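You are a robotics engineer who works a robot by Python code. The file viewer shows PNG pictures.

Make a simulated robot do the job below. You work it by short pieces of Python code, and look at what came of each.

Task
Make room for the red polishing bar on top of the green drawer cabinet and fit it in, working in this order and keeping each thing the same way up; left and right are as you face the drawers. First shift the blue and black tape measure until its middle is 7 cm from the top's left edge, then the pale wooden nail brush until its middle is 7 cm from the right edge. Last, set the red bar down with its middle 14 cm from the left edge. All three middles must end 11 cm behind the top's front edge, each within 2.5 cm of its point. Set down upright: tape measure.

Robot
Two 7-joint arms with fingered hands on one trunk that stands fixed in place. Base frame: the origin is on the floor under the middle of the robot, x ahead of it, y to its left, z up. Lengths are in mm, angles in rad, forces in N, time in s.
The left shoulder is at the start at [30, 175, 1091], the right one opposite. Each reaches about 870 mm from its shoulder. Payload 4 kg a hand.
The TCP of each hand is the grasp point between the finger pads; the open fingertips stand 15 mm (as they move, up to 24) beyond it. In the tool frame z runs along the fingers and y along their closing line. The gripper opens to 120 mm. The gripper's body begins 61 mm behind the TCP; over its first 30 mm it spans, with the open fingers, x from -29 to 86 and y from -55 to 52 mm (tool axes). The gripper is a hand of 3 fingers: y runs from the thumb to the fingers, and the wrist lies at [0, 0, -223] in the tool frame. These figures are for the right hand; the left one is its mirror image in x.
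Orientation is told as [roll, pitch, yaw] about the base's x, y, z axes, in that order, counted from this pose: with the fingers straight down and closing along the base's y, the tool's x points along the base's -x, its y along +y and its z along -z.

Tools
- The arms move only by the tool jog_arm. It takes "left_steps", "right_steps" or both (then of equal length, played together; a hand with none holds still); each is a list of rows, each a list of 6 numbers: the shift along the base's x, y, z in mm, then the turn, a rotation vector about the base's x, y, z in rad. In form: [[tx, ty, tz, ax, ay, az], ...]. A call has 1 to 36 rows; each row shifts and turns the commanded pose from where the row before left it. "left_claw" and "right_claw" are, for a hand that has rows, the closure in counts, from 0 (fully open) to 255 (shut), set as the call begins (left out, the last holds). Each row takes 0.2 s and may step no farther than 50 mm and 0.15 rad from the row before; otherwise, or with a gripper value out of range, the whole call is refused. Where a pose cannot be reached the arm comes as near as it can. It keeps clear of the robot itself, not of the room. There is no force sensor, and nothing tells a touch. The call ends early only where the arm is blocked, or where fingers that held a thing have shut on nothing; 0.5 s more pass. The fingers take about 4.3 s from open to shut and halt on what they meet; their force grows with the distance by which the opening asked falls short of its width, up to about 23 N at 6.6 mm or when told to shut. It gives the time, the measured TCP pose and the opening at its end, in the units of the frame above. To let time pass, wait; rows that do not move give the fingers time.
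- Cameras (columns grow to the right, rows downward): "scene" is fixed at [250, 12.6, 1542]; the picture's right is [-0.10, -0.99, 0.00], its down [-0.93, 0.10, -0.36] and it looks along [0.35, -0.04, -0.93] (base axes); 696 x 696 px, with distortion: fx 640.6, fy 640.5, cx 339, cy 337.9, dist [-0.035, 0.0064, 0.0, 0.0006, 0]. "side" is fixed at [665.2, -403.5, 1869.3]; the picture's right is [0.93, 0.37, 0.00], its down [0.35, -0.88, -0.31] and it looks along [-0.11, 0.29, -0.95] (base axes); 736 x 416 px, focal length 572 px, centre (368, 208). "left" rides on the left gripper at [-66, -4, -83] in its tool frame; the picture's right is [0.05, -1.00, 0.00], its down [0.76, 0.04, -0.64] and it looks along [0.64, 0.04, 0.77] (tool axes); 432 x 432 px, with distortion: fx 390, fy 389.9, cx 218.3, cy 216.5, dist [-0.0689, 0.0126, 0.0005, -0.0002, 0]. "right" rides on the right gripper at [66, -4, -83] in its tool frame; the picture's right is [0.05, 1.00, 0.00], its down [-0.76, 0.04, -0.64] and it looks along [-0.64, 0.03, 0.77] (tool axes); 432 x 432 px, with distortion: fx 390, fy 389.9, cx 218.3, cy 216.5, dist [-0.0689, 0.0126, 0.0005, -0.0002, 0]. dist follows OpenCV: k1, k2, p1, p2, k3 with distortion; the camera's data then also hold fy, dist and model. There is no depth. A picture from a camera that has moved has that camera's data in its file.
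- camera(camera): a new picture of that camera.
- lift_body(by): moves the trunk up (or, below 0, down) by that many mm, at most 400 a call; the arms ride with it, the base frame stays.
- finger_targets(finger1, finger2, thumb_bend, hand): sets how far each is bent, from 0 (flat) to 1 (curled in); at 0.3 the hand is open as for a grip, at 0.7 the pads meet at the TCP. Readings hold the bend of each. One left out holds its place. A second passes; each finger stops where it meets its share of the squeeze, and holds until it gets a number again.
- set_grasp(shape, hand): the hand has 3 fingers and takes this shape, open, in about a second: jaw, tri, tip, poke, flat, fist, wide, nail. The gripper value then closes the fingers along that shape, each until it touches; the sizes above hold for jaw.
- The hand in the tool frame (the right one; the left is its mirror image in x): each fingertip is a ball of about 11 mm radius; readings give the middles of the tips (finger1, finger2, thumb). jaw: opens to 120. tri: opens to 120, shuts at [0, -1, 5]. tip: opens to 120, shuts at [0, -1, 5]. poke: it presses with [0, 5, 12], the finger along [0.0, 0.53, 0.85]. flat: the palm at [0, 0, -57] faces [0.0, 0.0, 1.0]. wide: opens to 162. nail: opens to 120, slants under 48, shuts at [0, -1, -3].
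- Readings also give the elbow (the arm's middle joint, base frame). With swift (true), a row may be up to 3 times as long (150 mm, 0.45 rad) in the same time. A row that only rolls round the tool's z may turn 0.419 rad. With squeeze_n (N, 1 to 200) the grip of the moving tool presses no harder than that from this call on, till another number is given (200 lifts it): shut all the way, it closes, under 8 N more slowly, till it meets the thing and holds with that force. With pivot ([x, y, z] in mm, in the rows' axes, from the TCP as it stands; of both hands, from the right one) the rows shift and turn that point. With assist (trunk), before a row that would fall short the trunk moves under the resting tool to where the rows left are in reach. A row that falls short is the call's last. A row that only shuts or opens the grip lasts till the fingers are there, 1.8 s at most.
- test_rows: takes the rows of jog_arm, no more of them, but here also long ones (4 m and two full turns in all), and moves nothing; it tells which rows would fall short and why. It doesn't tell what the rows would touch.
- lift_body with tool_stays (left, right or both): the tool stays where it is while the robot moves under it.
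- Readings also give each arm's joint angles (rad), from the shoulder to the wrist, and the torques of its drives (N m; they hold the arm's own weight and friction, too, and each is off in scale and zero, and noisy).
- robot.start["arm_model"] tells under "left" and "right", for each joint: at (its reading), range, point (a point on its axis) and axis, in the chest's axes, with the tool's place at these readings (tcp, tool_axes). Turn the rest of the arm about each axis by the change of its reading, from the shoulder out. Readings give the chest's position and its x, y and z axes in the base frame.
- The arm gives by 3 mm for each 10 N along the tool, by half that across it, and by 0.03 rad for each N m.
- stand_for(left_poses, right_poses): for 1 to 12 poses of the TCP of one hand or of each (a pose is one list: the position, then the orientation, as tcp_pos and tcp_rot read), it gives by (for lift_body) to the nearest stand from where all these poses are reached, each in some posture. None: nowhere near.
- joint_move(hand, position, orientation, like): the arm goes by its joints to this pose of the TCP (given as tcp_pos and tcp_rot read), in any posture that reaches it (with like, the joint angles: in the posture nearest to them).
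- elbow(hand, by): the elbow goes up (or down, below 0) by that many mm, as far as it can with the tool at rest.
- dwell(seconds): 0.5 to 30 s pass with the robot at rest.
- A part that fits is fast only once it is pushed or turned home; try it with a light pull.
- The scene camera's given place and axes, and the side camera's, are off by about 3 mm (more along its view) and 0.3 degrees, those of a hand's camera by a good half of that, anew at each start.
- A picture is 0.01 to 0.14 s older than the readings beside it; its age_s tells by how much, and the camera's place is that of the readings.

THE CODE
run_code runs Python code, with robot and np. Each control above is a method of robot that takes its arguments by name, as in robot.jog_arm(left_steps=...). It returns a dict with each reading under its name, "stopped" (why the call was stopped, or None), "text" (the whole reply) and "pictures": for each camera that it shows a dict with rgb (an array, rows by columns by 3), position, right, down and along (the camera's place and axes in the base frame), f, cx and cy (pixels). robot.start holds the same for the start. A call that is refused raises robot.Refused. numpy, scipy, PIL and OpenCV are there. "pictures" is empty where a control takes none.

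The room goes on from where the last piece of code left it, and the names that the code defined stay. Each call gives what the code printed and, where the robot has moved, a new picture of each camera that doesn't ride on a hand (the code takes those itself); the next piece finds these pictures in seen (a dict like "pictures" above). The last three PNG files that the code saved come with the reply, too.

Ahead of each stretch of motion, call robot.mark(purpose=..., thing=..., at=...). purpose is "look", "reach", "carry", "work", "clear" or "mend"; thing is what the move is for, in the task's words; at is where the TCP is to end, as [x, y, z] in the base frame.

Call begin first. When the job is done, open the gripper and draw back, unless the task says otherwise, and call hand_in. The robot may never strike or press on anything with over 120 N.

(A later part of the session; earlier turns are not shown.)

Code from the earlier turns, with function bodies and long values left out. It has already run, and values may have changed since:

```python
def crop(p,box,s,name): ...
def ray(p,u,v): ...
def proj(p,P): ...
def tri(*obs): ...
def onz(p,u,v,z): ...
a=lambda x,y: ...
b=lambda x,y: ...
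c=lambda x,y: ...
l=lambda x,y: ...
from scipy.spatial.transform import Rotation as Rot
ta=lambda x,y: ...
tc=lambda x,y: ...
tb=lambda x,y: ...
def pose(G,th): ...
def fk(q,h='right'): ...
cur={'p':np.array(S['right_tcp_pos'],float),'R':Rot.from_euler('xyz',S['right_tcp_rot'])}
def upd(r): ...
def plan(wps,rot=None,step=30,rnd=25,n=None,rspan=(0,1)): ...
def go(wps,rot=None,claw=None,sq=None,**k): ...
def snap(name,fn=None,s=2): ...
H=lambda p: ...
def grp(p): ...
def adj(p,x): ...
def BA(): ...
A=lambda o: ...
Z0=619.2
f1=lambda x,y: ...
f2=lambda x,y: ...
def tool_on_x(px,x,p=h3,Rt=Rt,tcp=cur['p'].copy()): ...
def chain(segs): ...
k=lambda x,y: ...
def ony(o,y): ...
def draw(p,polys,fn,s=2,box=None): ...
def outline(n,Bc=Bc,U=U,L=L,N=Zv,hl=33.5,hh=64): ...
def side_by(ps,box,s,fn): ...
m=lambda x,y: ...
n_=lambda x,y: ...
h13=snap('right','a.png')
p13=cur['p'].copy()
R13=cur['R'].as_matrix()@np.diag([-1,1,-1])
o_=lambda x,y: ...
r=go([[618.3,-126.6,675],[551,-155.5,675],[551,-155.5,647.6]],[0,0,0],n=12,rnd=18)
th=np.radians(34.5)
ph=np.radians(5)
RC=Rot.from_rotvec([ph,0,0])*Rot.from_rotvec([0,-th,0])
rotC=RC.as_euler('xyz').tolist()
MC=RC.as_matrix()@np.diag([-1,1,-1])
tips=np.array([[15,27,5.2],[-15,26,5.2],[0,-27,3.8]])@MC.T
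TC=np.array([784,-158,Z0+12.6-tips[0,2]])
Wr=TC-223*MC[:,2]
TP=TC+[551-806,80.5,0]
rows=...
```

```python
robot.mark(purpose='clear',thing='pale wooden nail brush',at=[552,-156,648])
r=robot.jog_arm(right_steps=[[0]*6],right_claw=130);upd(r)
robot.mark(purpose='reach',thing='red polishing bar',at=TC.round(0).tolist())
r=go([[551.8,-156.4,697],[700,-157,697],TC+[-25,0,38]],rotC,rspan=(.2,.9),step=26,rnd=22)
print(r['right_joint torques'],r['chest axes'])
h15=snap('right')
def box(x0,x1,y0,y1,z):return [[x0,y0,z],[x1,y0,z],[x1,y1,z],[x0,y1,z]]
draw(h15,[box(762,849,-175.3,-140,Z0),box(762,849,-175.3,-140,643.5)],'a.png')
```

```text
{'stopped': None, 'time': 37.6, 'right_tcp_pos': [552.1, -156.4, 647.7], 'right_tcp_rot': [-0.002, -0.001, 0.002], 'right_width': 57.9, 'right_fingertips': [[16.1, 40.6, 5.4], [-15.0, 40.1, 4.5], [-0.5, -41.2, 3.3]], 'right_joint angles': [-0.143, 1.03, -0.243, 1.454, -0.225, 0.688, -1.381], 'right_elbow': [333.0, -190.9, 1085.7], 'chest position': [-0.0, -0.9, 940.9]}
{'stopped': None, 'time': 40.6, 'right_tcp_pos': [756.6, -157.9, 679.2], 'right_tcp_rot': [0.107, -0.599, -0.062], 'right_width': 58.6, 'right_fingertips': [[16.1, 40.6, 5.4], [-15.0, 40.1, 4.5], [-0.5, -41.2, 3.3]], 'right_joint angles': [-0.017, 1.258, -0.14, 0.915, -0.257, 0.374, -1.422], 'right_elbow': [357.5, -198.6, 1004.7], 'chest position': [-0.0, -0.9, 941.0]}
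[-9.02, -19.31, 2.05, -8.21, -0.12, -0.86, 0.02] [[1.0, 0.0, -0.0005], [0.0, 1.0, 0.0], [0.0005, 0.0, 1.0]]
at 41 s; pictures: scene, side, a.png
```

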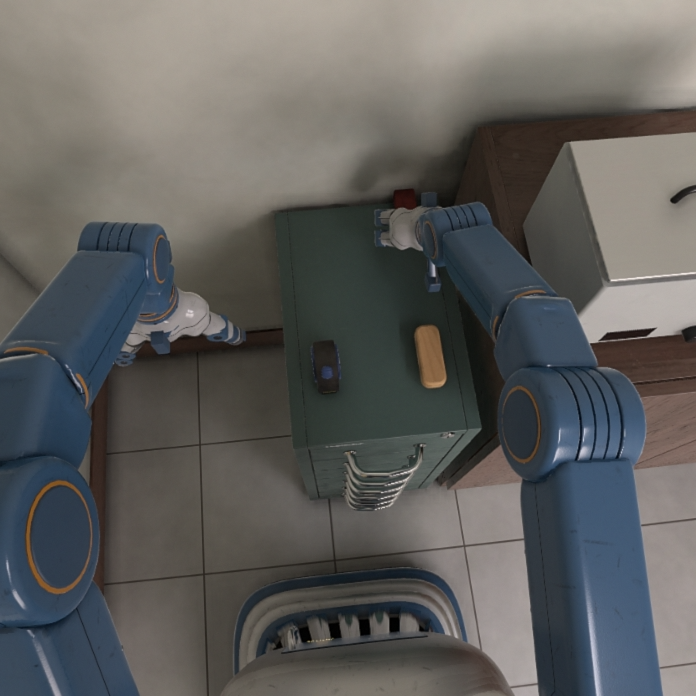

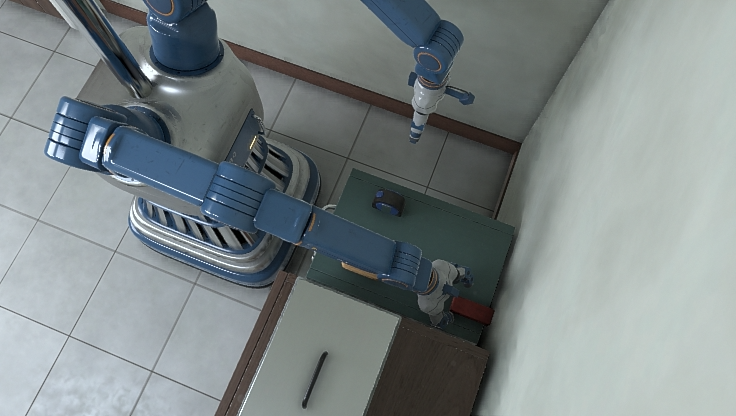

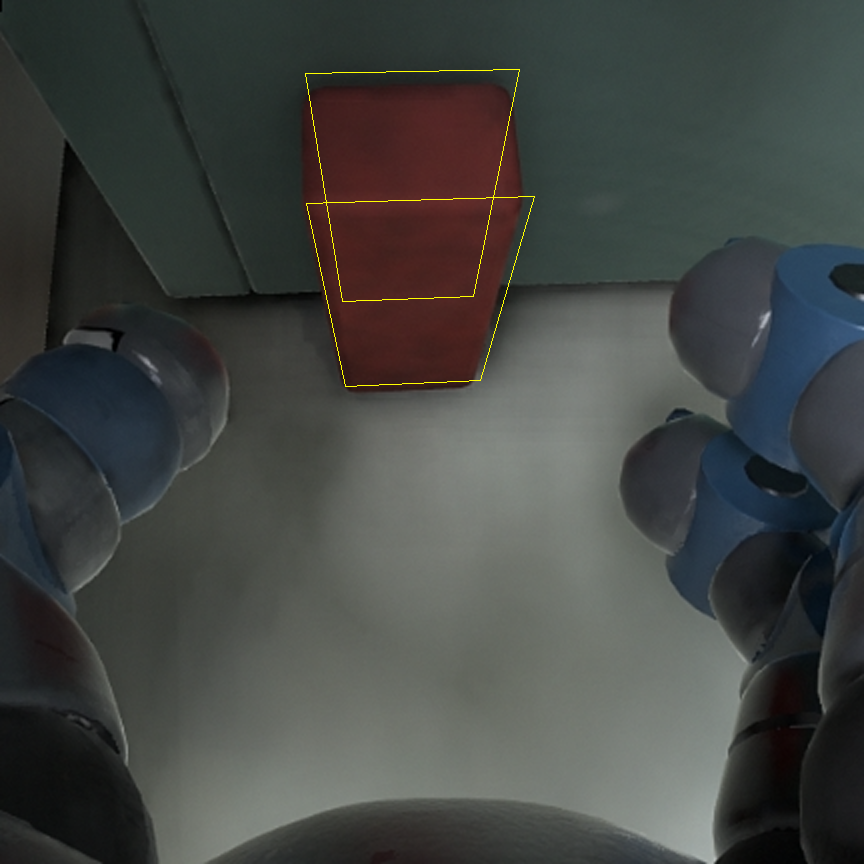

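```python
v_=lambda x,y:A(H(h15)(x,y))
print('spot',tri(v_(597,204),A(a(487,213)),A(b(925,687))),'BR',tri(v_(169,296),A(a(714,117)),A(b(934,950))))
TC=np.array([785,-158.6,642.8])
robot.mark(purpose='reach',thing='red polishing bar',at=TC.round(0).tolist())
r=go([TC],rotC,n=6);print(r['right_joint torques'],r['chest axes'])
h16=snap('right')
draw(h16,[box(762,849,-175.3,-140,Z0),box(762,849,-175.3,-140,643.5)],'a.png')
```

```text
spot (array([ 800.5, -115.9,  621.4]), [1.8, 0.6, 1.2]) BR (array([ 839. , -218.9,  619.4]), [0.9, 1.4, 1.3])
{'stopped': None, 'time': 42.4, 'right_tcp_pos': [786.6, -158.2, 642.5], 'right_tcp_rot': [0.107, -0.597, -0.062], 'right_width': 58.6, 'right_fingertips': [[16.1, 40.6, 5.4], [-15.0, 40.1, 4.5], [-0.5, -41.2, 3.3]], 'right_joint angles': [0.047, 1.532, -0.07, 0.429, -0.244, 0.574, -1.513], 'right_elbow': [360.6, -184.6, 913.7], 'chest position': [-0.0, -0.9, 941.0]}
[-9.01, -21.12, 1.32, -8.34, -0.16, -1.05, 0.07] [[1.0, 0.0, -0.0005], [0.0, 1.0, 0.0], [0.0005, 0.0, 1.0]]
at 42 s; pictures: scene, side, a.png
```

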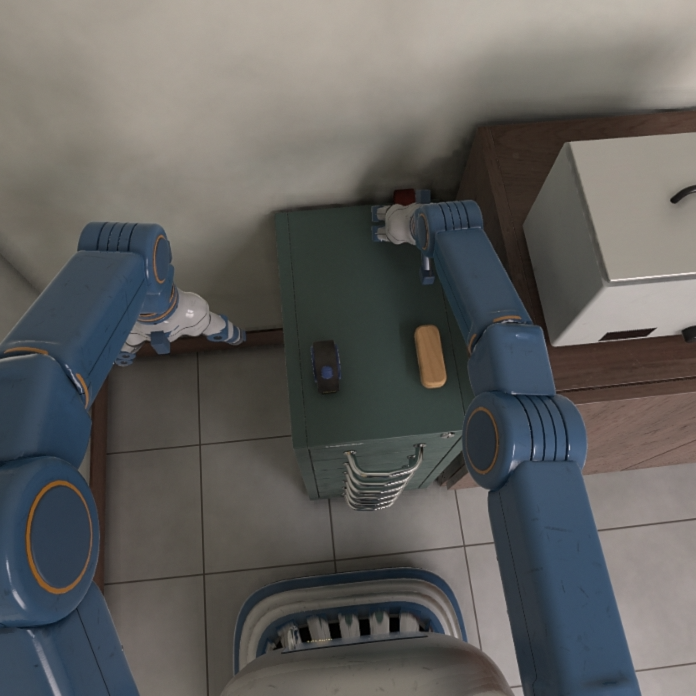

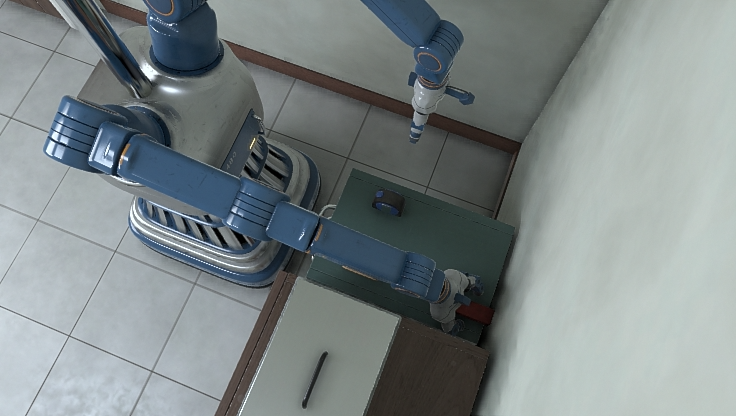

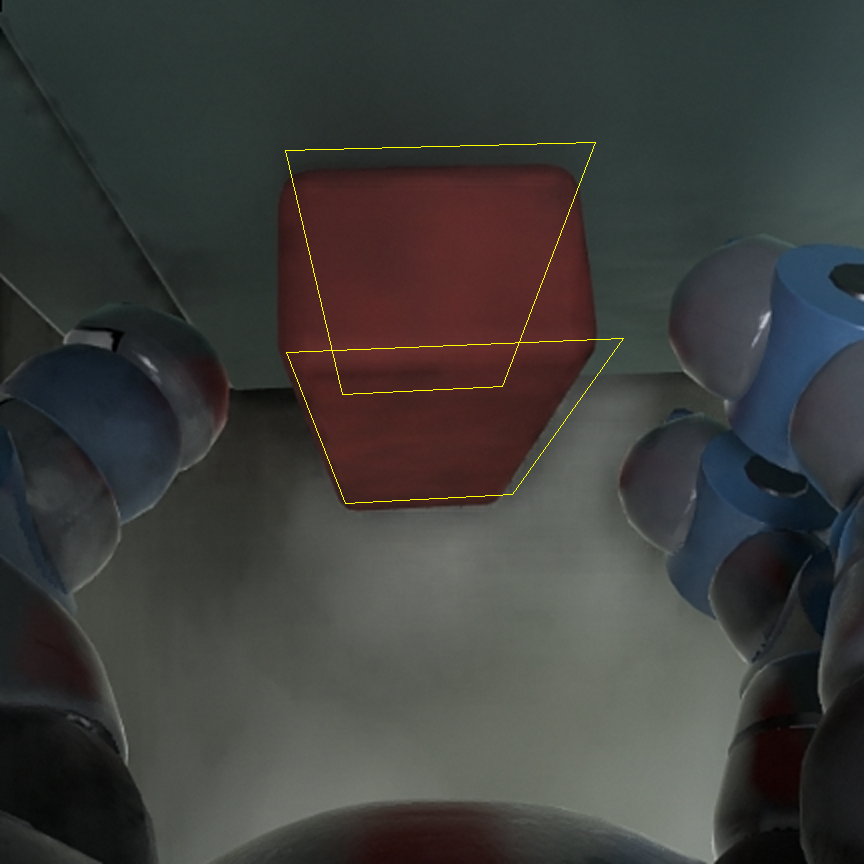

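```python
r=robot.jog_arm(right_steps=[[0]*6],right_claw=210,squeeze_n=12);upd(r);print(r['right_joint torques'])
h17=snap('right');p17=cur['p'].copy();R17=cur['R']
draw(h17,[box(762.5,849,-176,-142.3,620.5),box(762.5,849,-176,-142.3,645)],'a.png')
```

```text
{'stopped': None, 'time': 43.9, 'right_tcp_pos': [786.7, -158.3, 642.6], 'right_tcp_rot': [0.107, -0.599, -0.062], 'right_width': 33.4, 'right_fingertips': [[16.6, 26.6, 4.4], [-14.9, 24.4, 3.4], [0.1, -26.1, 1.7]], 'right_joint angles': [0.047, 1.532, -0.07, 0.431, -0.244, 0.571, -1.511], 'right_elbow': [360.6, -184.6, 913.7], 'chest position': [-0.0, -0.9, 941.0]}
[-8.49, -21.45, 1.35, -8.37, -0.15, -1.07, -0.07]
at 44 s; pictures: scene, side, a.png
```

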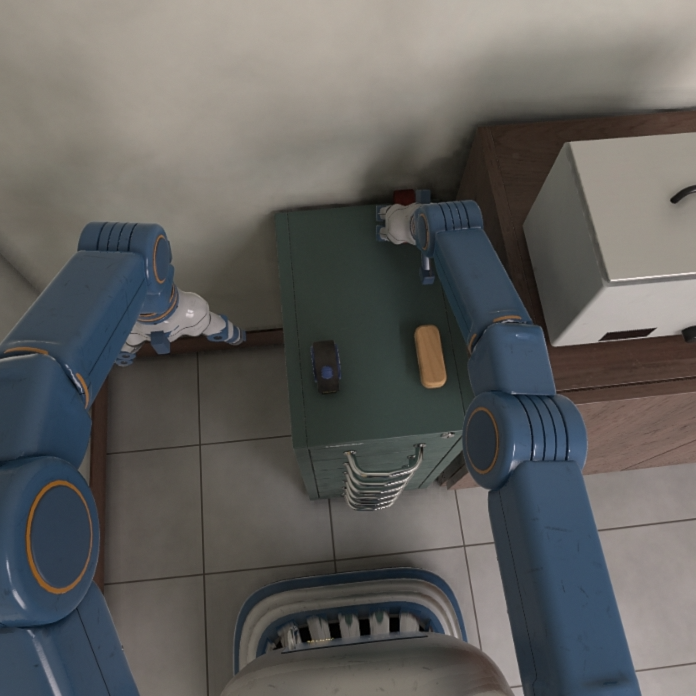

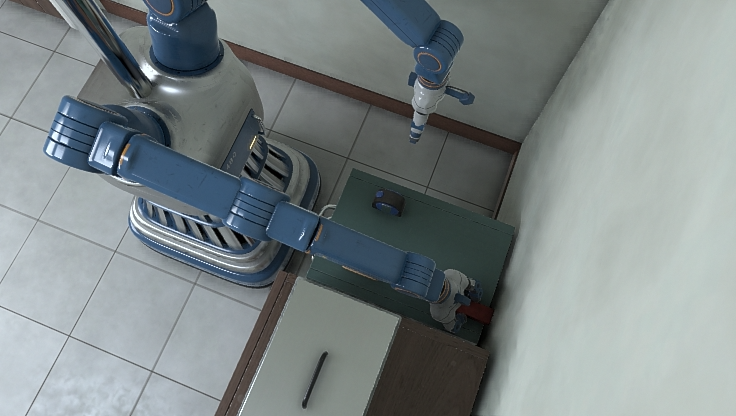

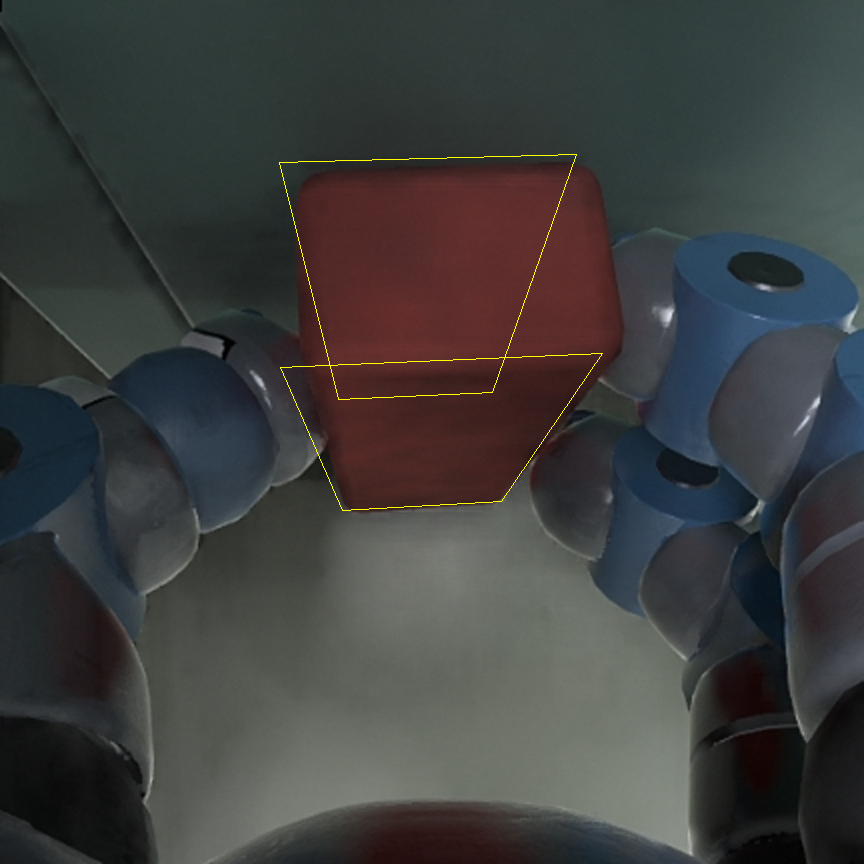

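```python
robot.mark(purpose='carry',thing='red polishing bar',at=[532,-78,643])
r=go([[780,-158.3,664],[705,-80,675]],rotC,sq=16,step=20,rnd=12);print(r['right_joint torques'])
h18=snap('right')
def held(P):return (cur['R']*R17.inv()).apply(np.array(P,float)-p17)+cur['p']
BB=[[762.5,-173.8,0],[849,-176,0],[849,-142.3,0],[762.5,-140,0]]
draw(h18,[held(np.array(BB)+[0,0,z]) for z in(620.5,645)],'a.png')
```

```text
{'stopped': None, 'time': 46.0, 'right_tcp_pos': [704.6, -80.7, 677.1], 'right_tcp_rot': [0.107, -0.599, -0.062], 'right_width': 30.5, 'right_fingertips': [[16.9, 26.0, 4.0], [-14.7, 22.8, 4.0], [0.0, -25.3, 1.4]], 'right_joint angles': [-0.271, 1.182, -0.328, 1.257, -0.257, 0.169, -1.178], 'right_elbow': [340.5, -137.4, 1055.5], 'chest position': [0.1, -1.0, 940.9]}
[-7.71, -19.5, 1.0, -8.29, -0.19, -1.02, -0.02]
at 46 s; pictures: scene, side, a.png
```

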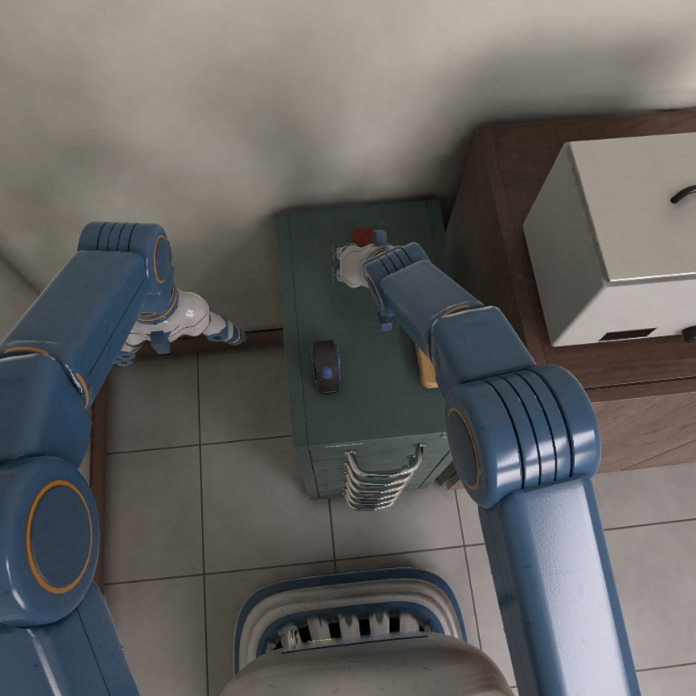

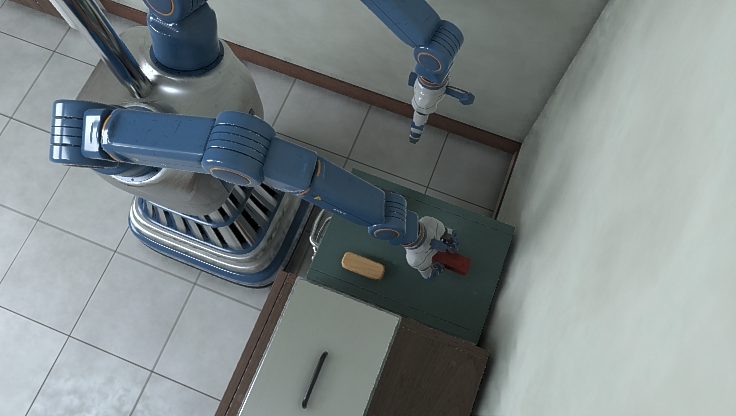

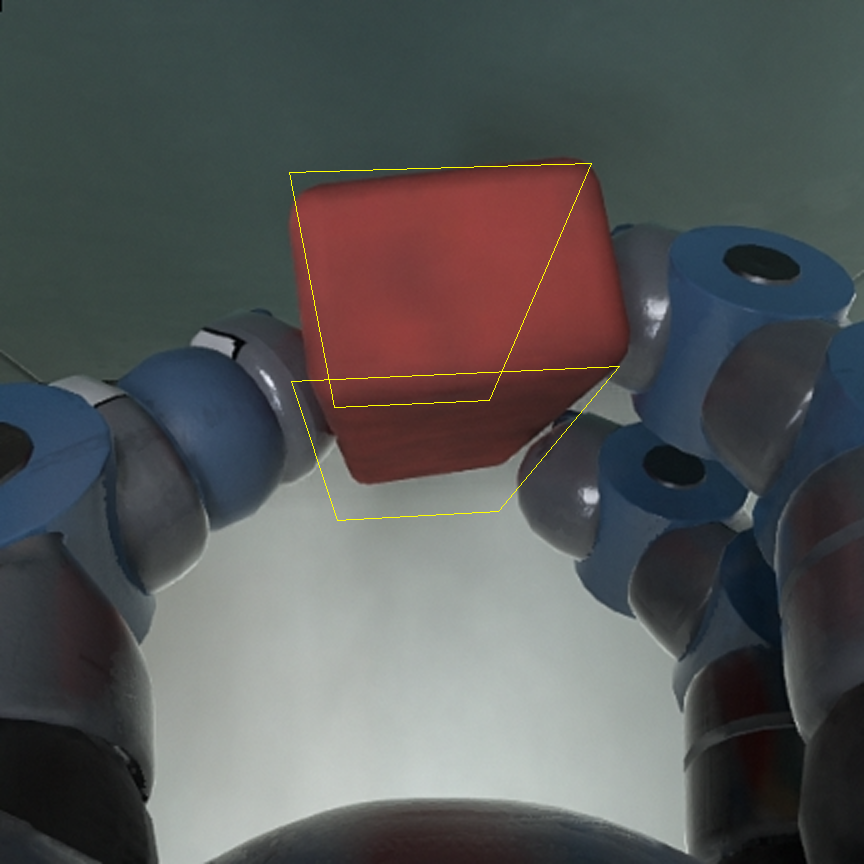

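```python
s7=seen['side'];im=s7['rgb'].astype(int)
mk=(im[...,0]>110)&(im[...,0]-im[...,2]>40);mk[:245]=0;mk[285:]=0;mk[:,:335]=0;mk[:,392:]=0
vv,uu=np.nonzero(mk);pb=onz(*A((s7,uu.mean(),vv.mean())),646);print('brush',pb)
assert abs(pb[1]+156)<4
RD=Rot.from_rotvec([0,-np.radians(5),0])*RC;rotD=RD.as_euler('xyz').tolist()
robot.mark(purpose='carry',thing='red polishing bar',at=[532,-78,645])
r=go([[550,-78,677],[532,-78,664]],rotD,step=22,rspan=(0,.6));print(r['right_joint torques'],r['chest axes'])
h19=snap('right','a.png')
```

```text
brush [ 549.8 -154.5  646. ]
{'stopped': None, 'time': 48.7, 'right_tcp_pos': [532.4, -77.5, 662.6], 'right_tcp_rot': [0.105, -0.683, -0.055], 'right_width': 30.4, 'right_fingertips': [[16.5, 25.5, 3.8], [-14.7, 22.8, 4.0], [0.0, -25.3, 1.4]], 'right_joint angles': [-0.613, 1.047, -0.574, 2.089, -0.038, -0.494, -1.19], 'right_elbow': [291.2, -72.4, 1128.9], 'chest position': [-0.0, -0.9, 941.0]}
[-6.22, -14.0, -0.84, -4.95, -0.12, -1.28, 0.02] [[1.0, 0.0, -0.0005], [0.0, 1.0, 0.0], [0.0005, 0.0, 1.0]]
at 49 s; pictures: scene, side, a.png
```

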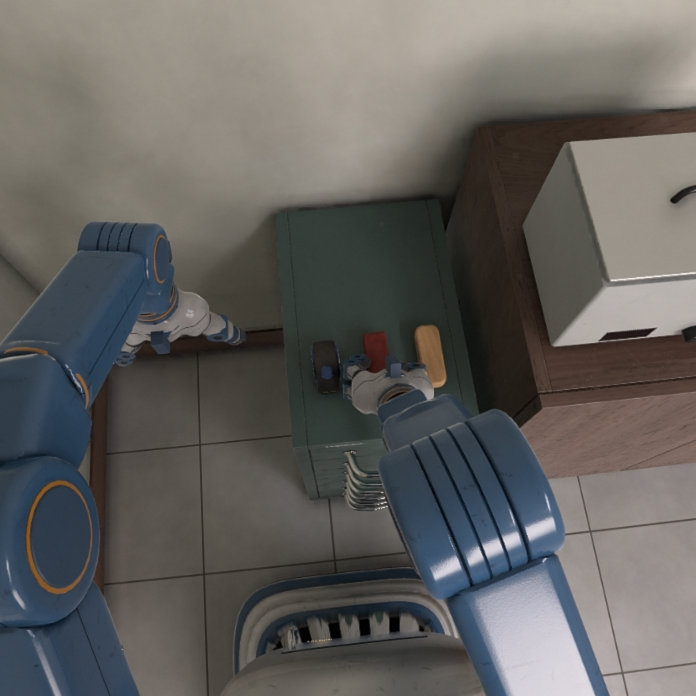

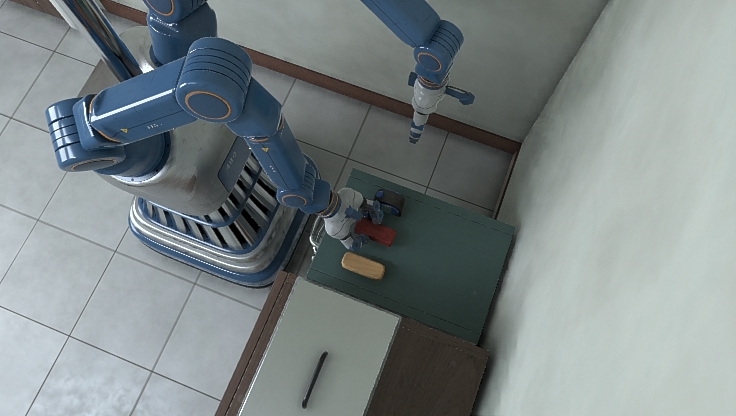

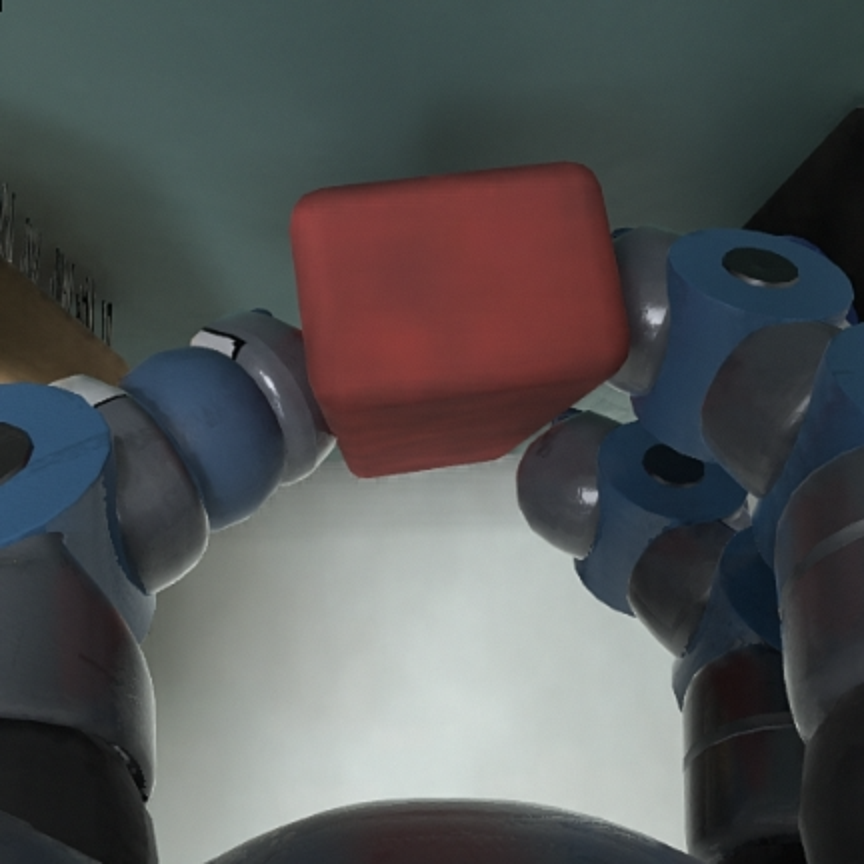

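```python
r=go([[532,-76.5,645]],rotD,n=5);print(r['right_joint torques'],r['chest axes'])
h20=snap('right','a.png')
crop(snap('side'),(325,175,425,290),8,'b.png')
```

```text
{'stopped': None, 'time': 49.9, 'right_tcp_pos': [531.8, -77.1, 645.5], 'right_tcp_rot': [0.114, -0.692, -0.064], 'right_width': 30.5, 'right_fingertips': [[15.6, 26.1, 3.5], [-14.7, 22.8, 4.0], [0.0, -25.3, 1.4]], 'right_joint angles': [-0.588, 1.098, -0.559, 2.072, -0.035, -0.541, -1.18], 'right_elbow': [299.5, -72.0, 1111.2], 'chest position': [-0.1, -0.9, 941.0]}
[-6.3, -14.22, -1.08, -4.08, -0.01, -1.17, -0.01] [[1.0, 0.0, -0.0004], [0.0, 1.0, 0.0], [0.0004, 0.0, 1.0]]
at 50 s; pictures: scene, side, a.png, b.png
```

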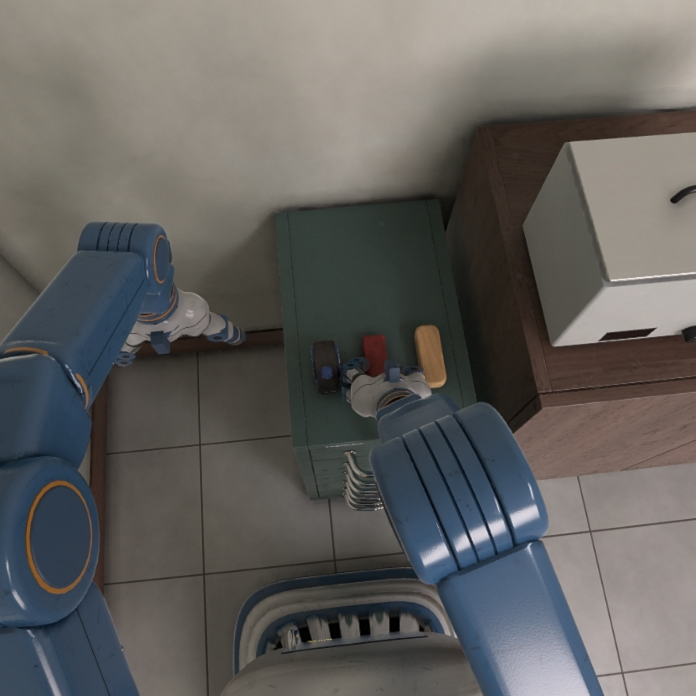

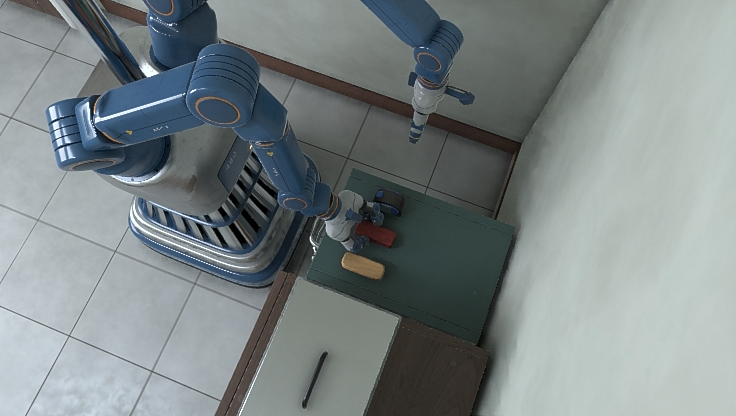

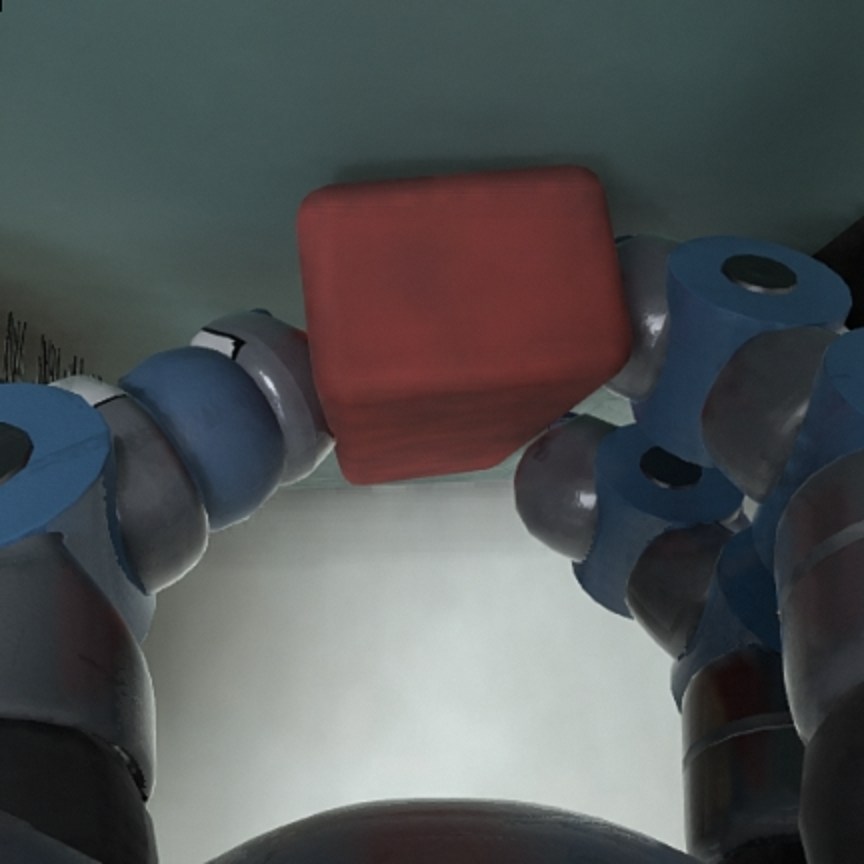

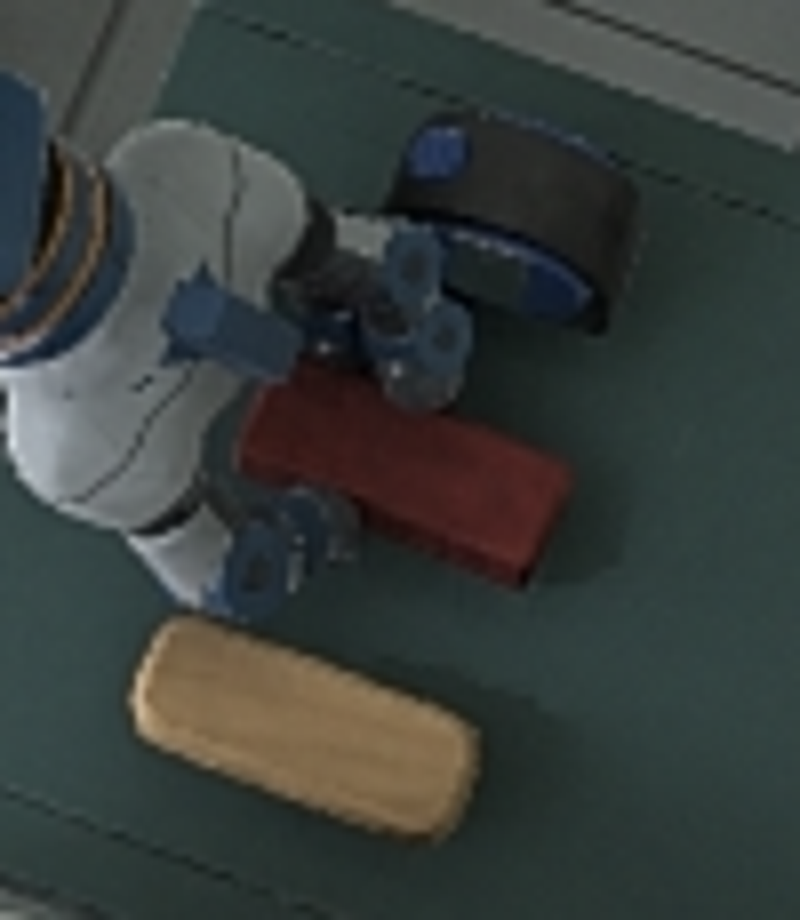

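```python
robot.mark(purpose='clear',thing='red polishing bar',at=[440,-100,800])
r=robot.jog_arm(right_steps=[[0]*6],right_claw=166);upd(r)
h21=snap('right','a.png')
crop(snap('side'),(325,175,425,290),8,'b.png')
print(robot.test_rows(right_steps=plan([[505,-77,725],[425,-110,810]],[0,0,0],step=26,rspan=(.4,1)))['text'])
```

```text
{'stopped': None, 'time': 51.2, 'right_tcp_pos': [531.8, -77.1, 645.7], 'right_tcp_rot': [0.114, -0.692, -0.064], 'right_width': 40.5, 'right_fingertips': [[14.9, 30.7, 5.2], [-15.9, 29.5, 4.0], [0.5, -31.2, 2.9]], 'right_joint angles': [-0.588, 1.098, -0.559, 2.072, -0.035, -0.539, -1.18], 'right_elbow': [299.4, -67.0, 1111.1], 'chest position': [-0.1, -0.9, 941.0]}
every row is in reach
right fingertips at the last pose, as now bent (base frame): [[410.0, -79.0, 805.0], [440.0, -81.0, 806.0], [425.0, -141.0, 807.0]]
at 51 s; pictures: scene, side, a.png, b.png
```

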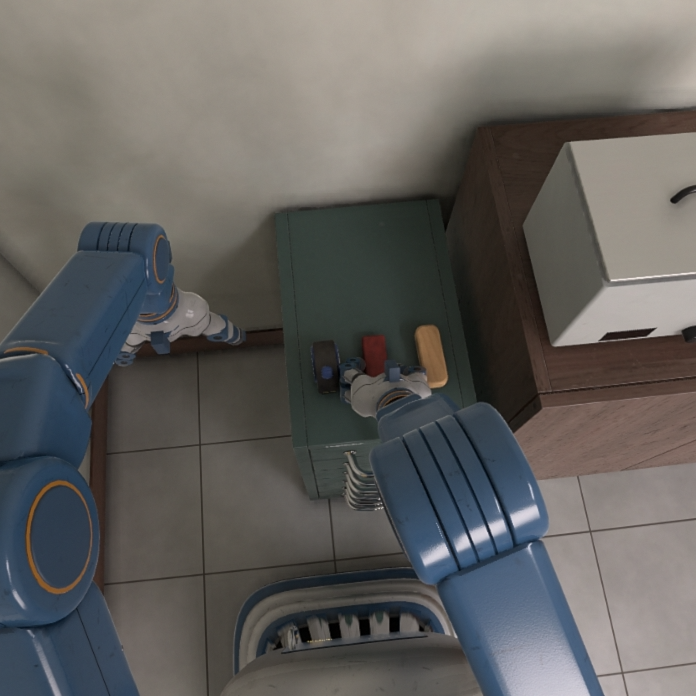

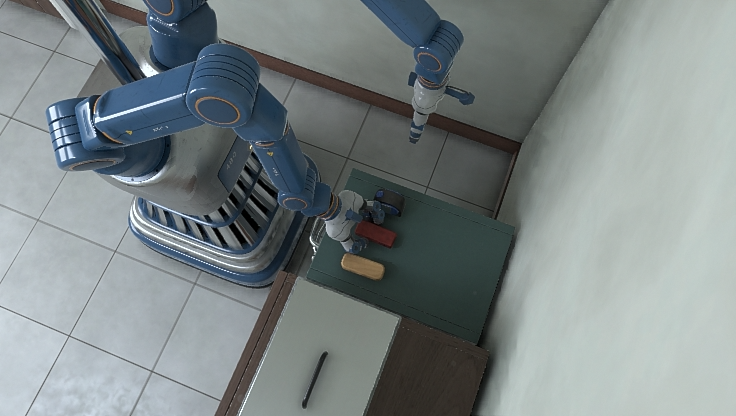

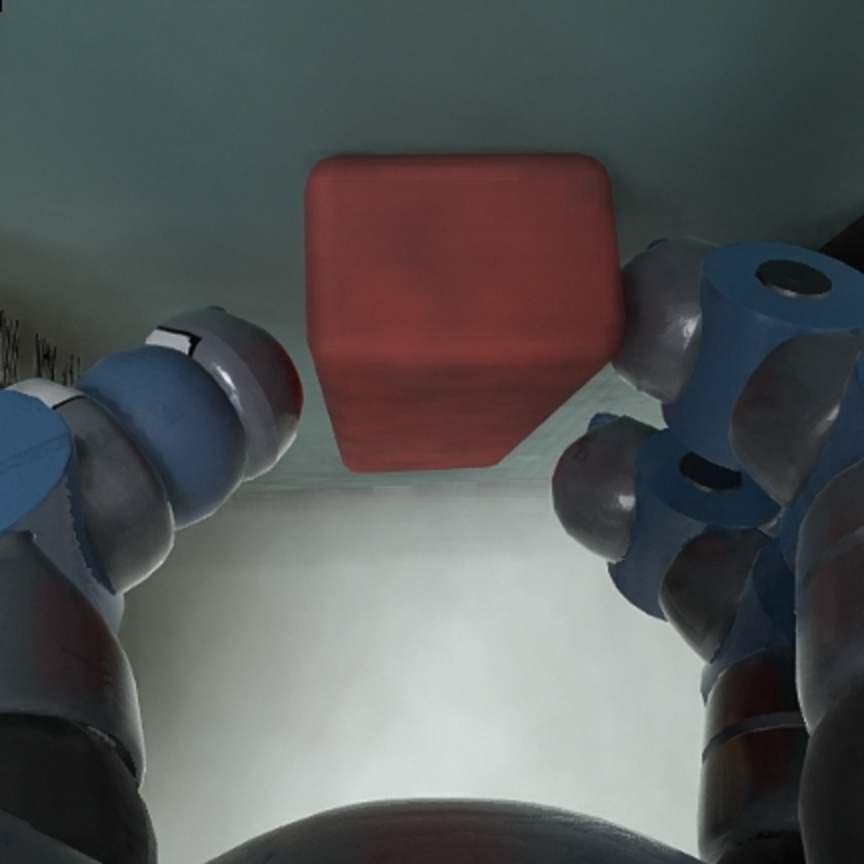

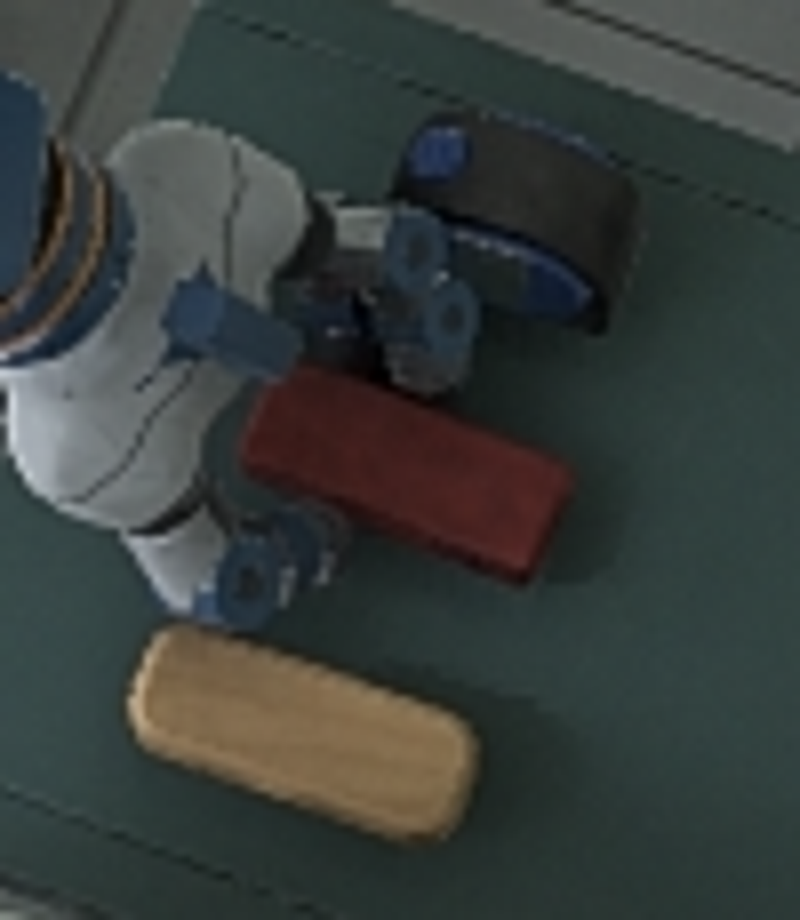

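```python
robot.mark(purpose='clear',thing='red polishing bar',at=[410,-115,815])
r=go([[510,-77,722]],rotD,step=20)
r=go([[410,-115,815]],[0,0,0],claw=0,n=12);print(r['right_joint torques'],r['chest axes'])
h22=snap('right','a.png');s8=snap('side');s9=snap('scene')
def circ(x,y,z,rr=25):return [[x+rr*np.cos(t),y+rr*np.sin(t),z] for t in np.linspace(0,2*np.pi,30)]
tg=[(551,-9,652),(551,-79,640),(551,-148.5,648)]
pol=[circ(*t) for t in tg]+[[list(t)] for t in tg]+[box(441,839,-218.5,61,Z0)]
draw(s8,pol,'b.png',7,(300,160,440,300));draw(s9,pol,'c.png',5,(280,300,490,460))
```

```text
{'stopped': None, 'time': 53.0, 'right_tcp_pos': [510.6, -78.3, 721.6], 'right_tcp_rot': [0.117, -0.687, -0.067], 'right_width': 41.6, 'right_fingertips': [[14.9, 31.8, 5.3], [-14.8, 30.4, 4.5], [-0.2, -32.6, 2.3]], 'right_joint angles': [-0.726, 0.869, -0.634, 2.215, -0.031, -0.424, -1.21], 'right_elbow': [247.9, -85.7, 1181.1], 'chest position': [-0.1, -0.9, 941.0]}
{'stopped': None, 'time': 55.8, 'right_tcp_pos': [408.2, -114.1, 815.5], 'right_tcp_rot': [0.0, 0.004, -0.001], 'right_width': 118.8, 'right_fingertips': [[15.0, 71.2, 4.9], [-14.9, 71.1, 3.4], [0.1, -72.2, 3.6]], 'right_joint angles': [-0.723, 0.494, -0.595, 2.04, -0.11, 0.75, -1.312], 'right_elbow': [182.8, -172.7, 1242.3], 'chest position': [-0.1, -0.9, 941.0]}
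[-5.65, -8.72, 0.82, -7.01, -0.07, -0.13, 0.04] [[1.0, 0.0, -0.0004], [0.0, 1.0, 0.0001], [0.0004, -0.0001, 1.0]]
at 56 s; pictures: scene, side, a.png, b.png, c.png
```

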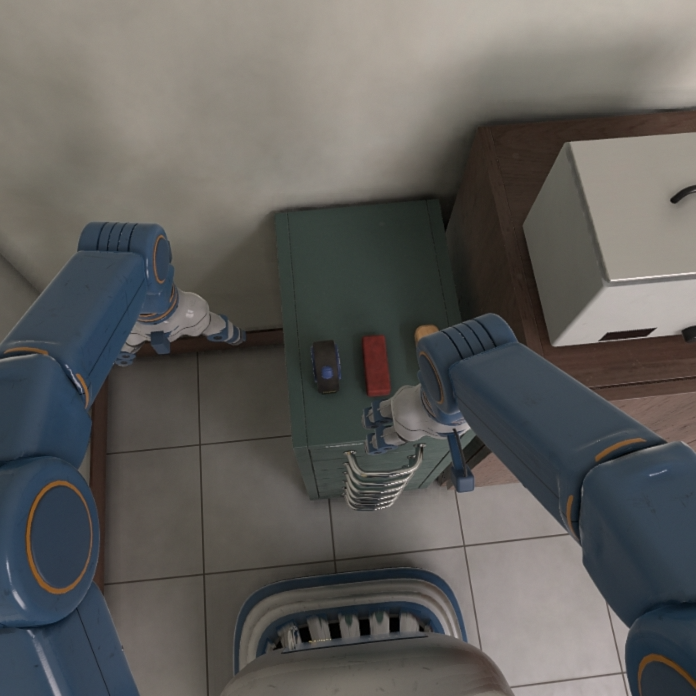

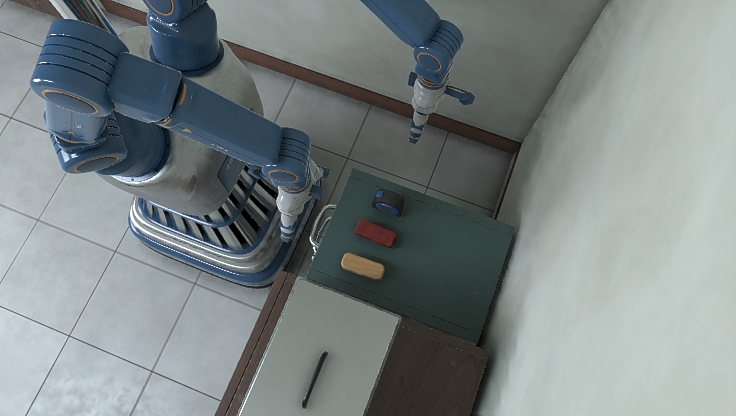

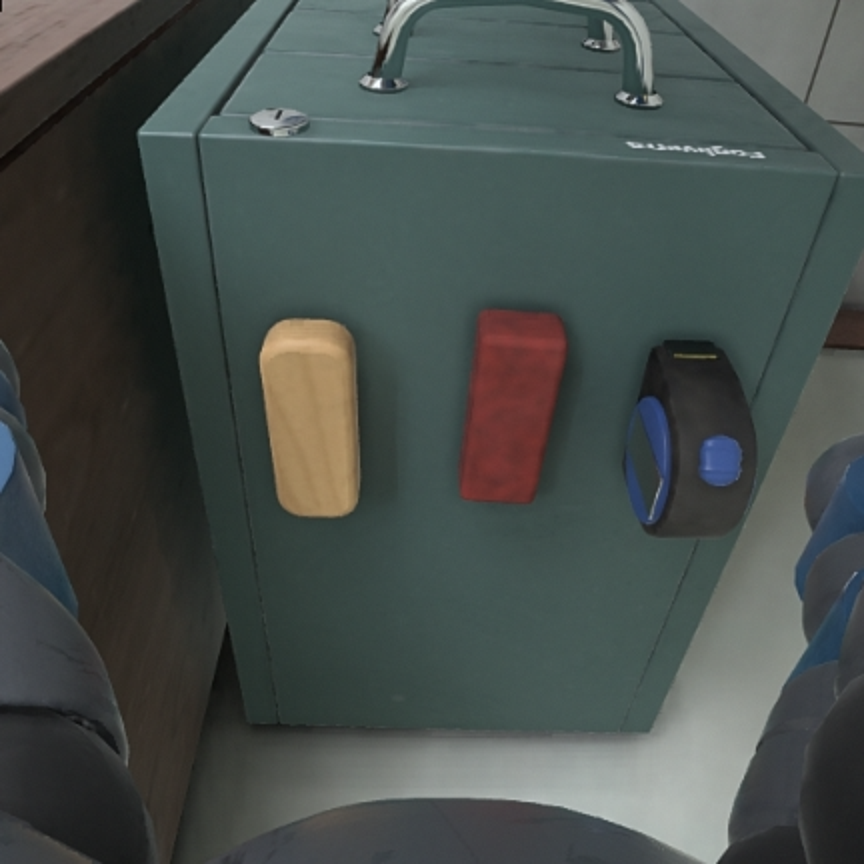

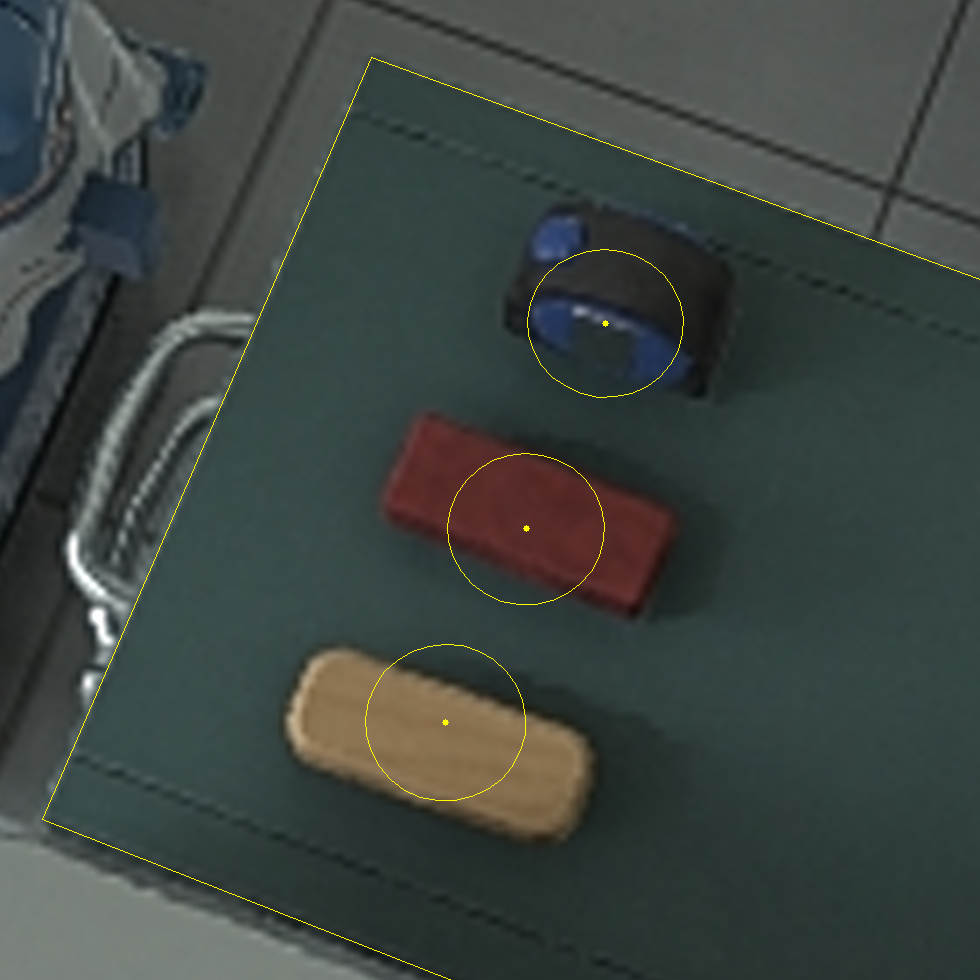

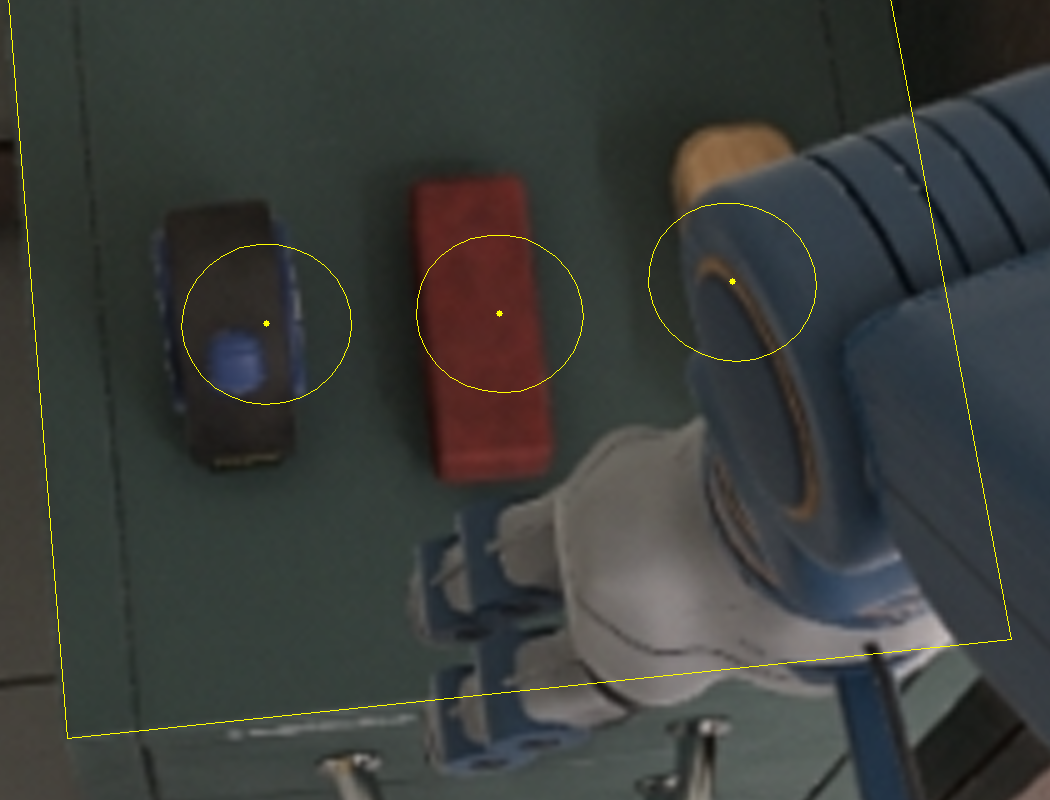

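Request:
hand_in()

```text
Handed in.
```

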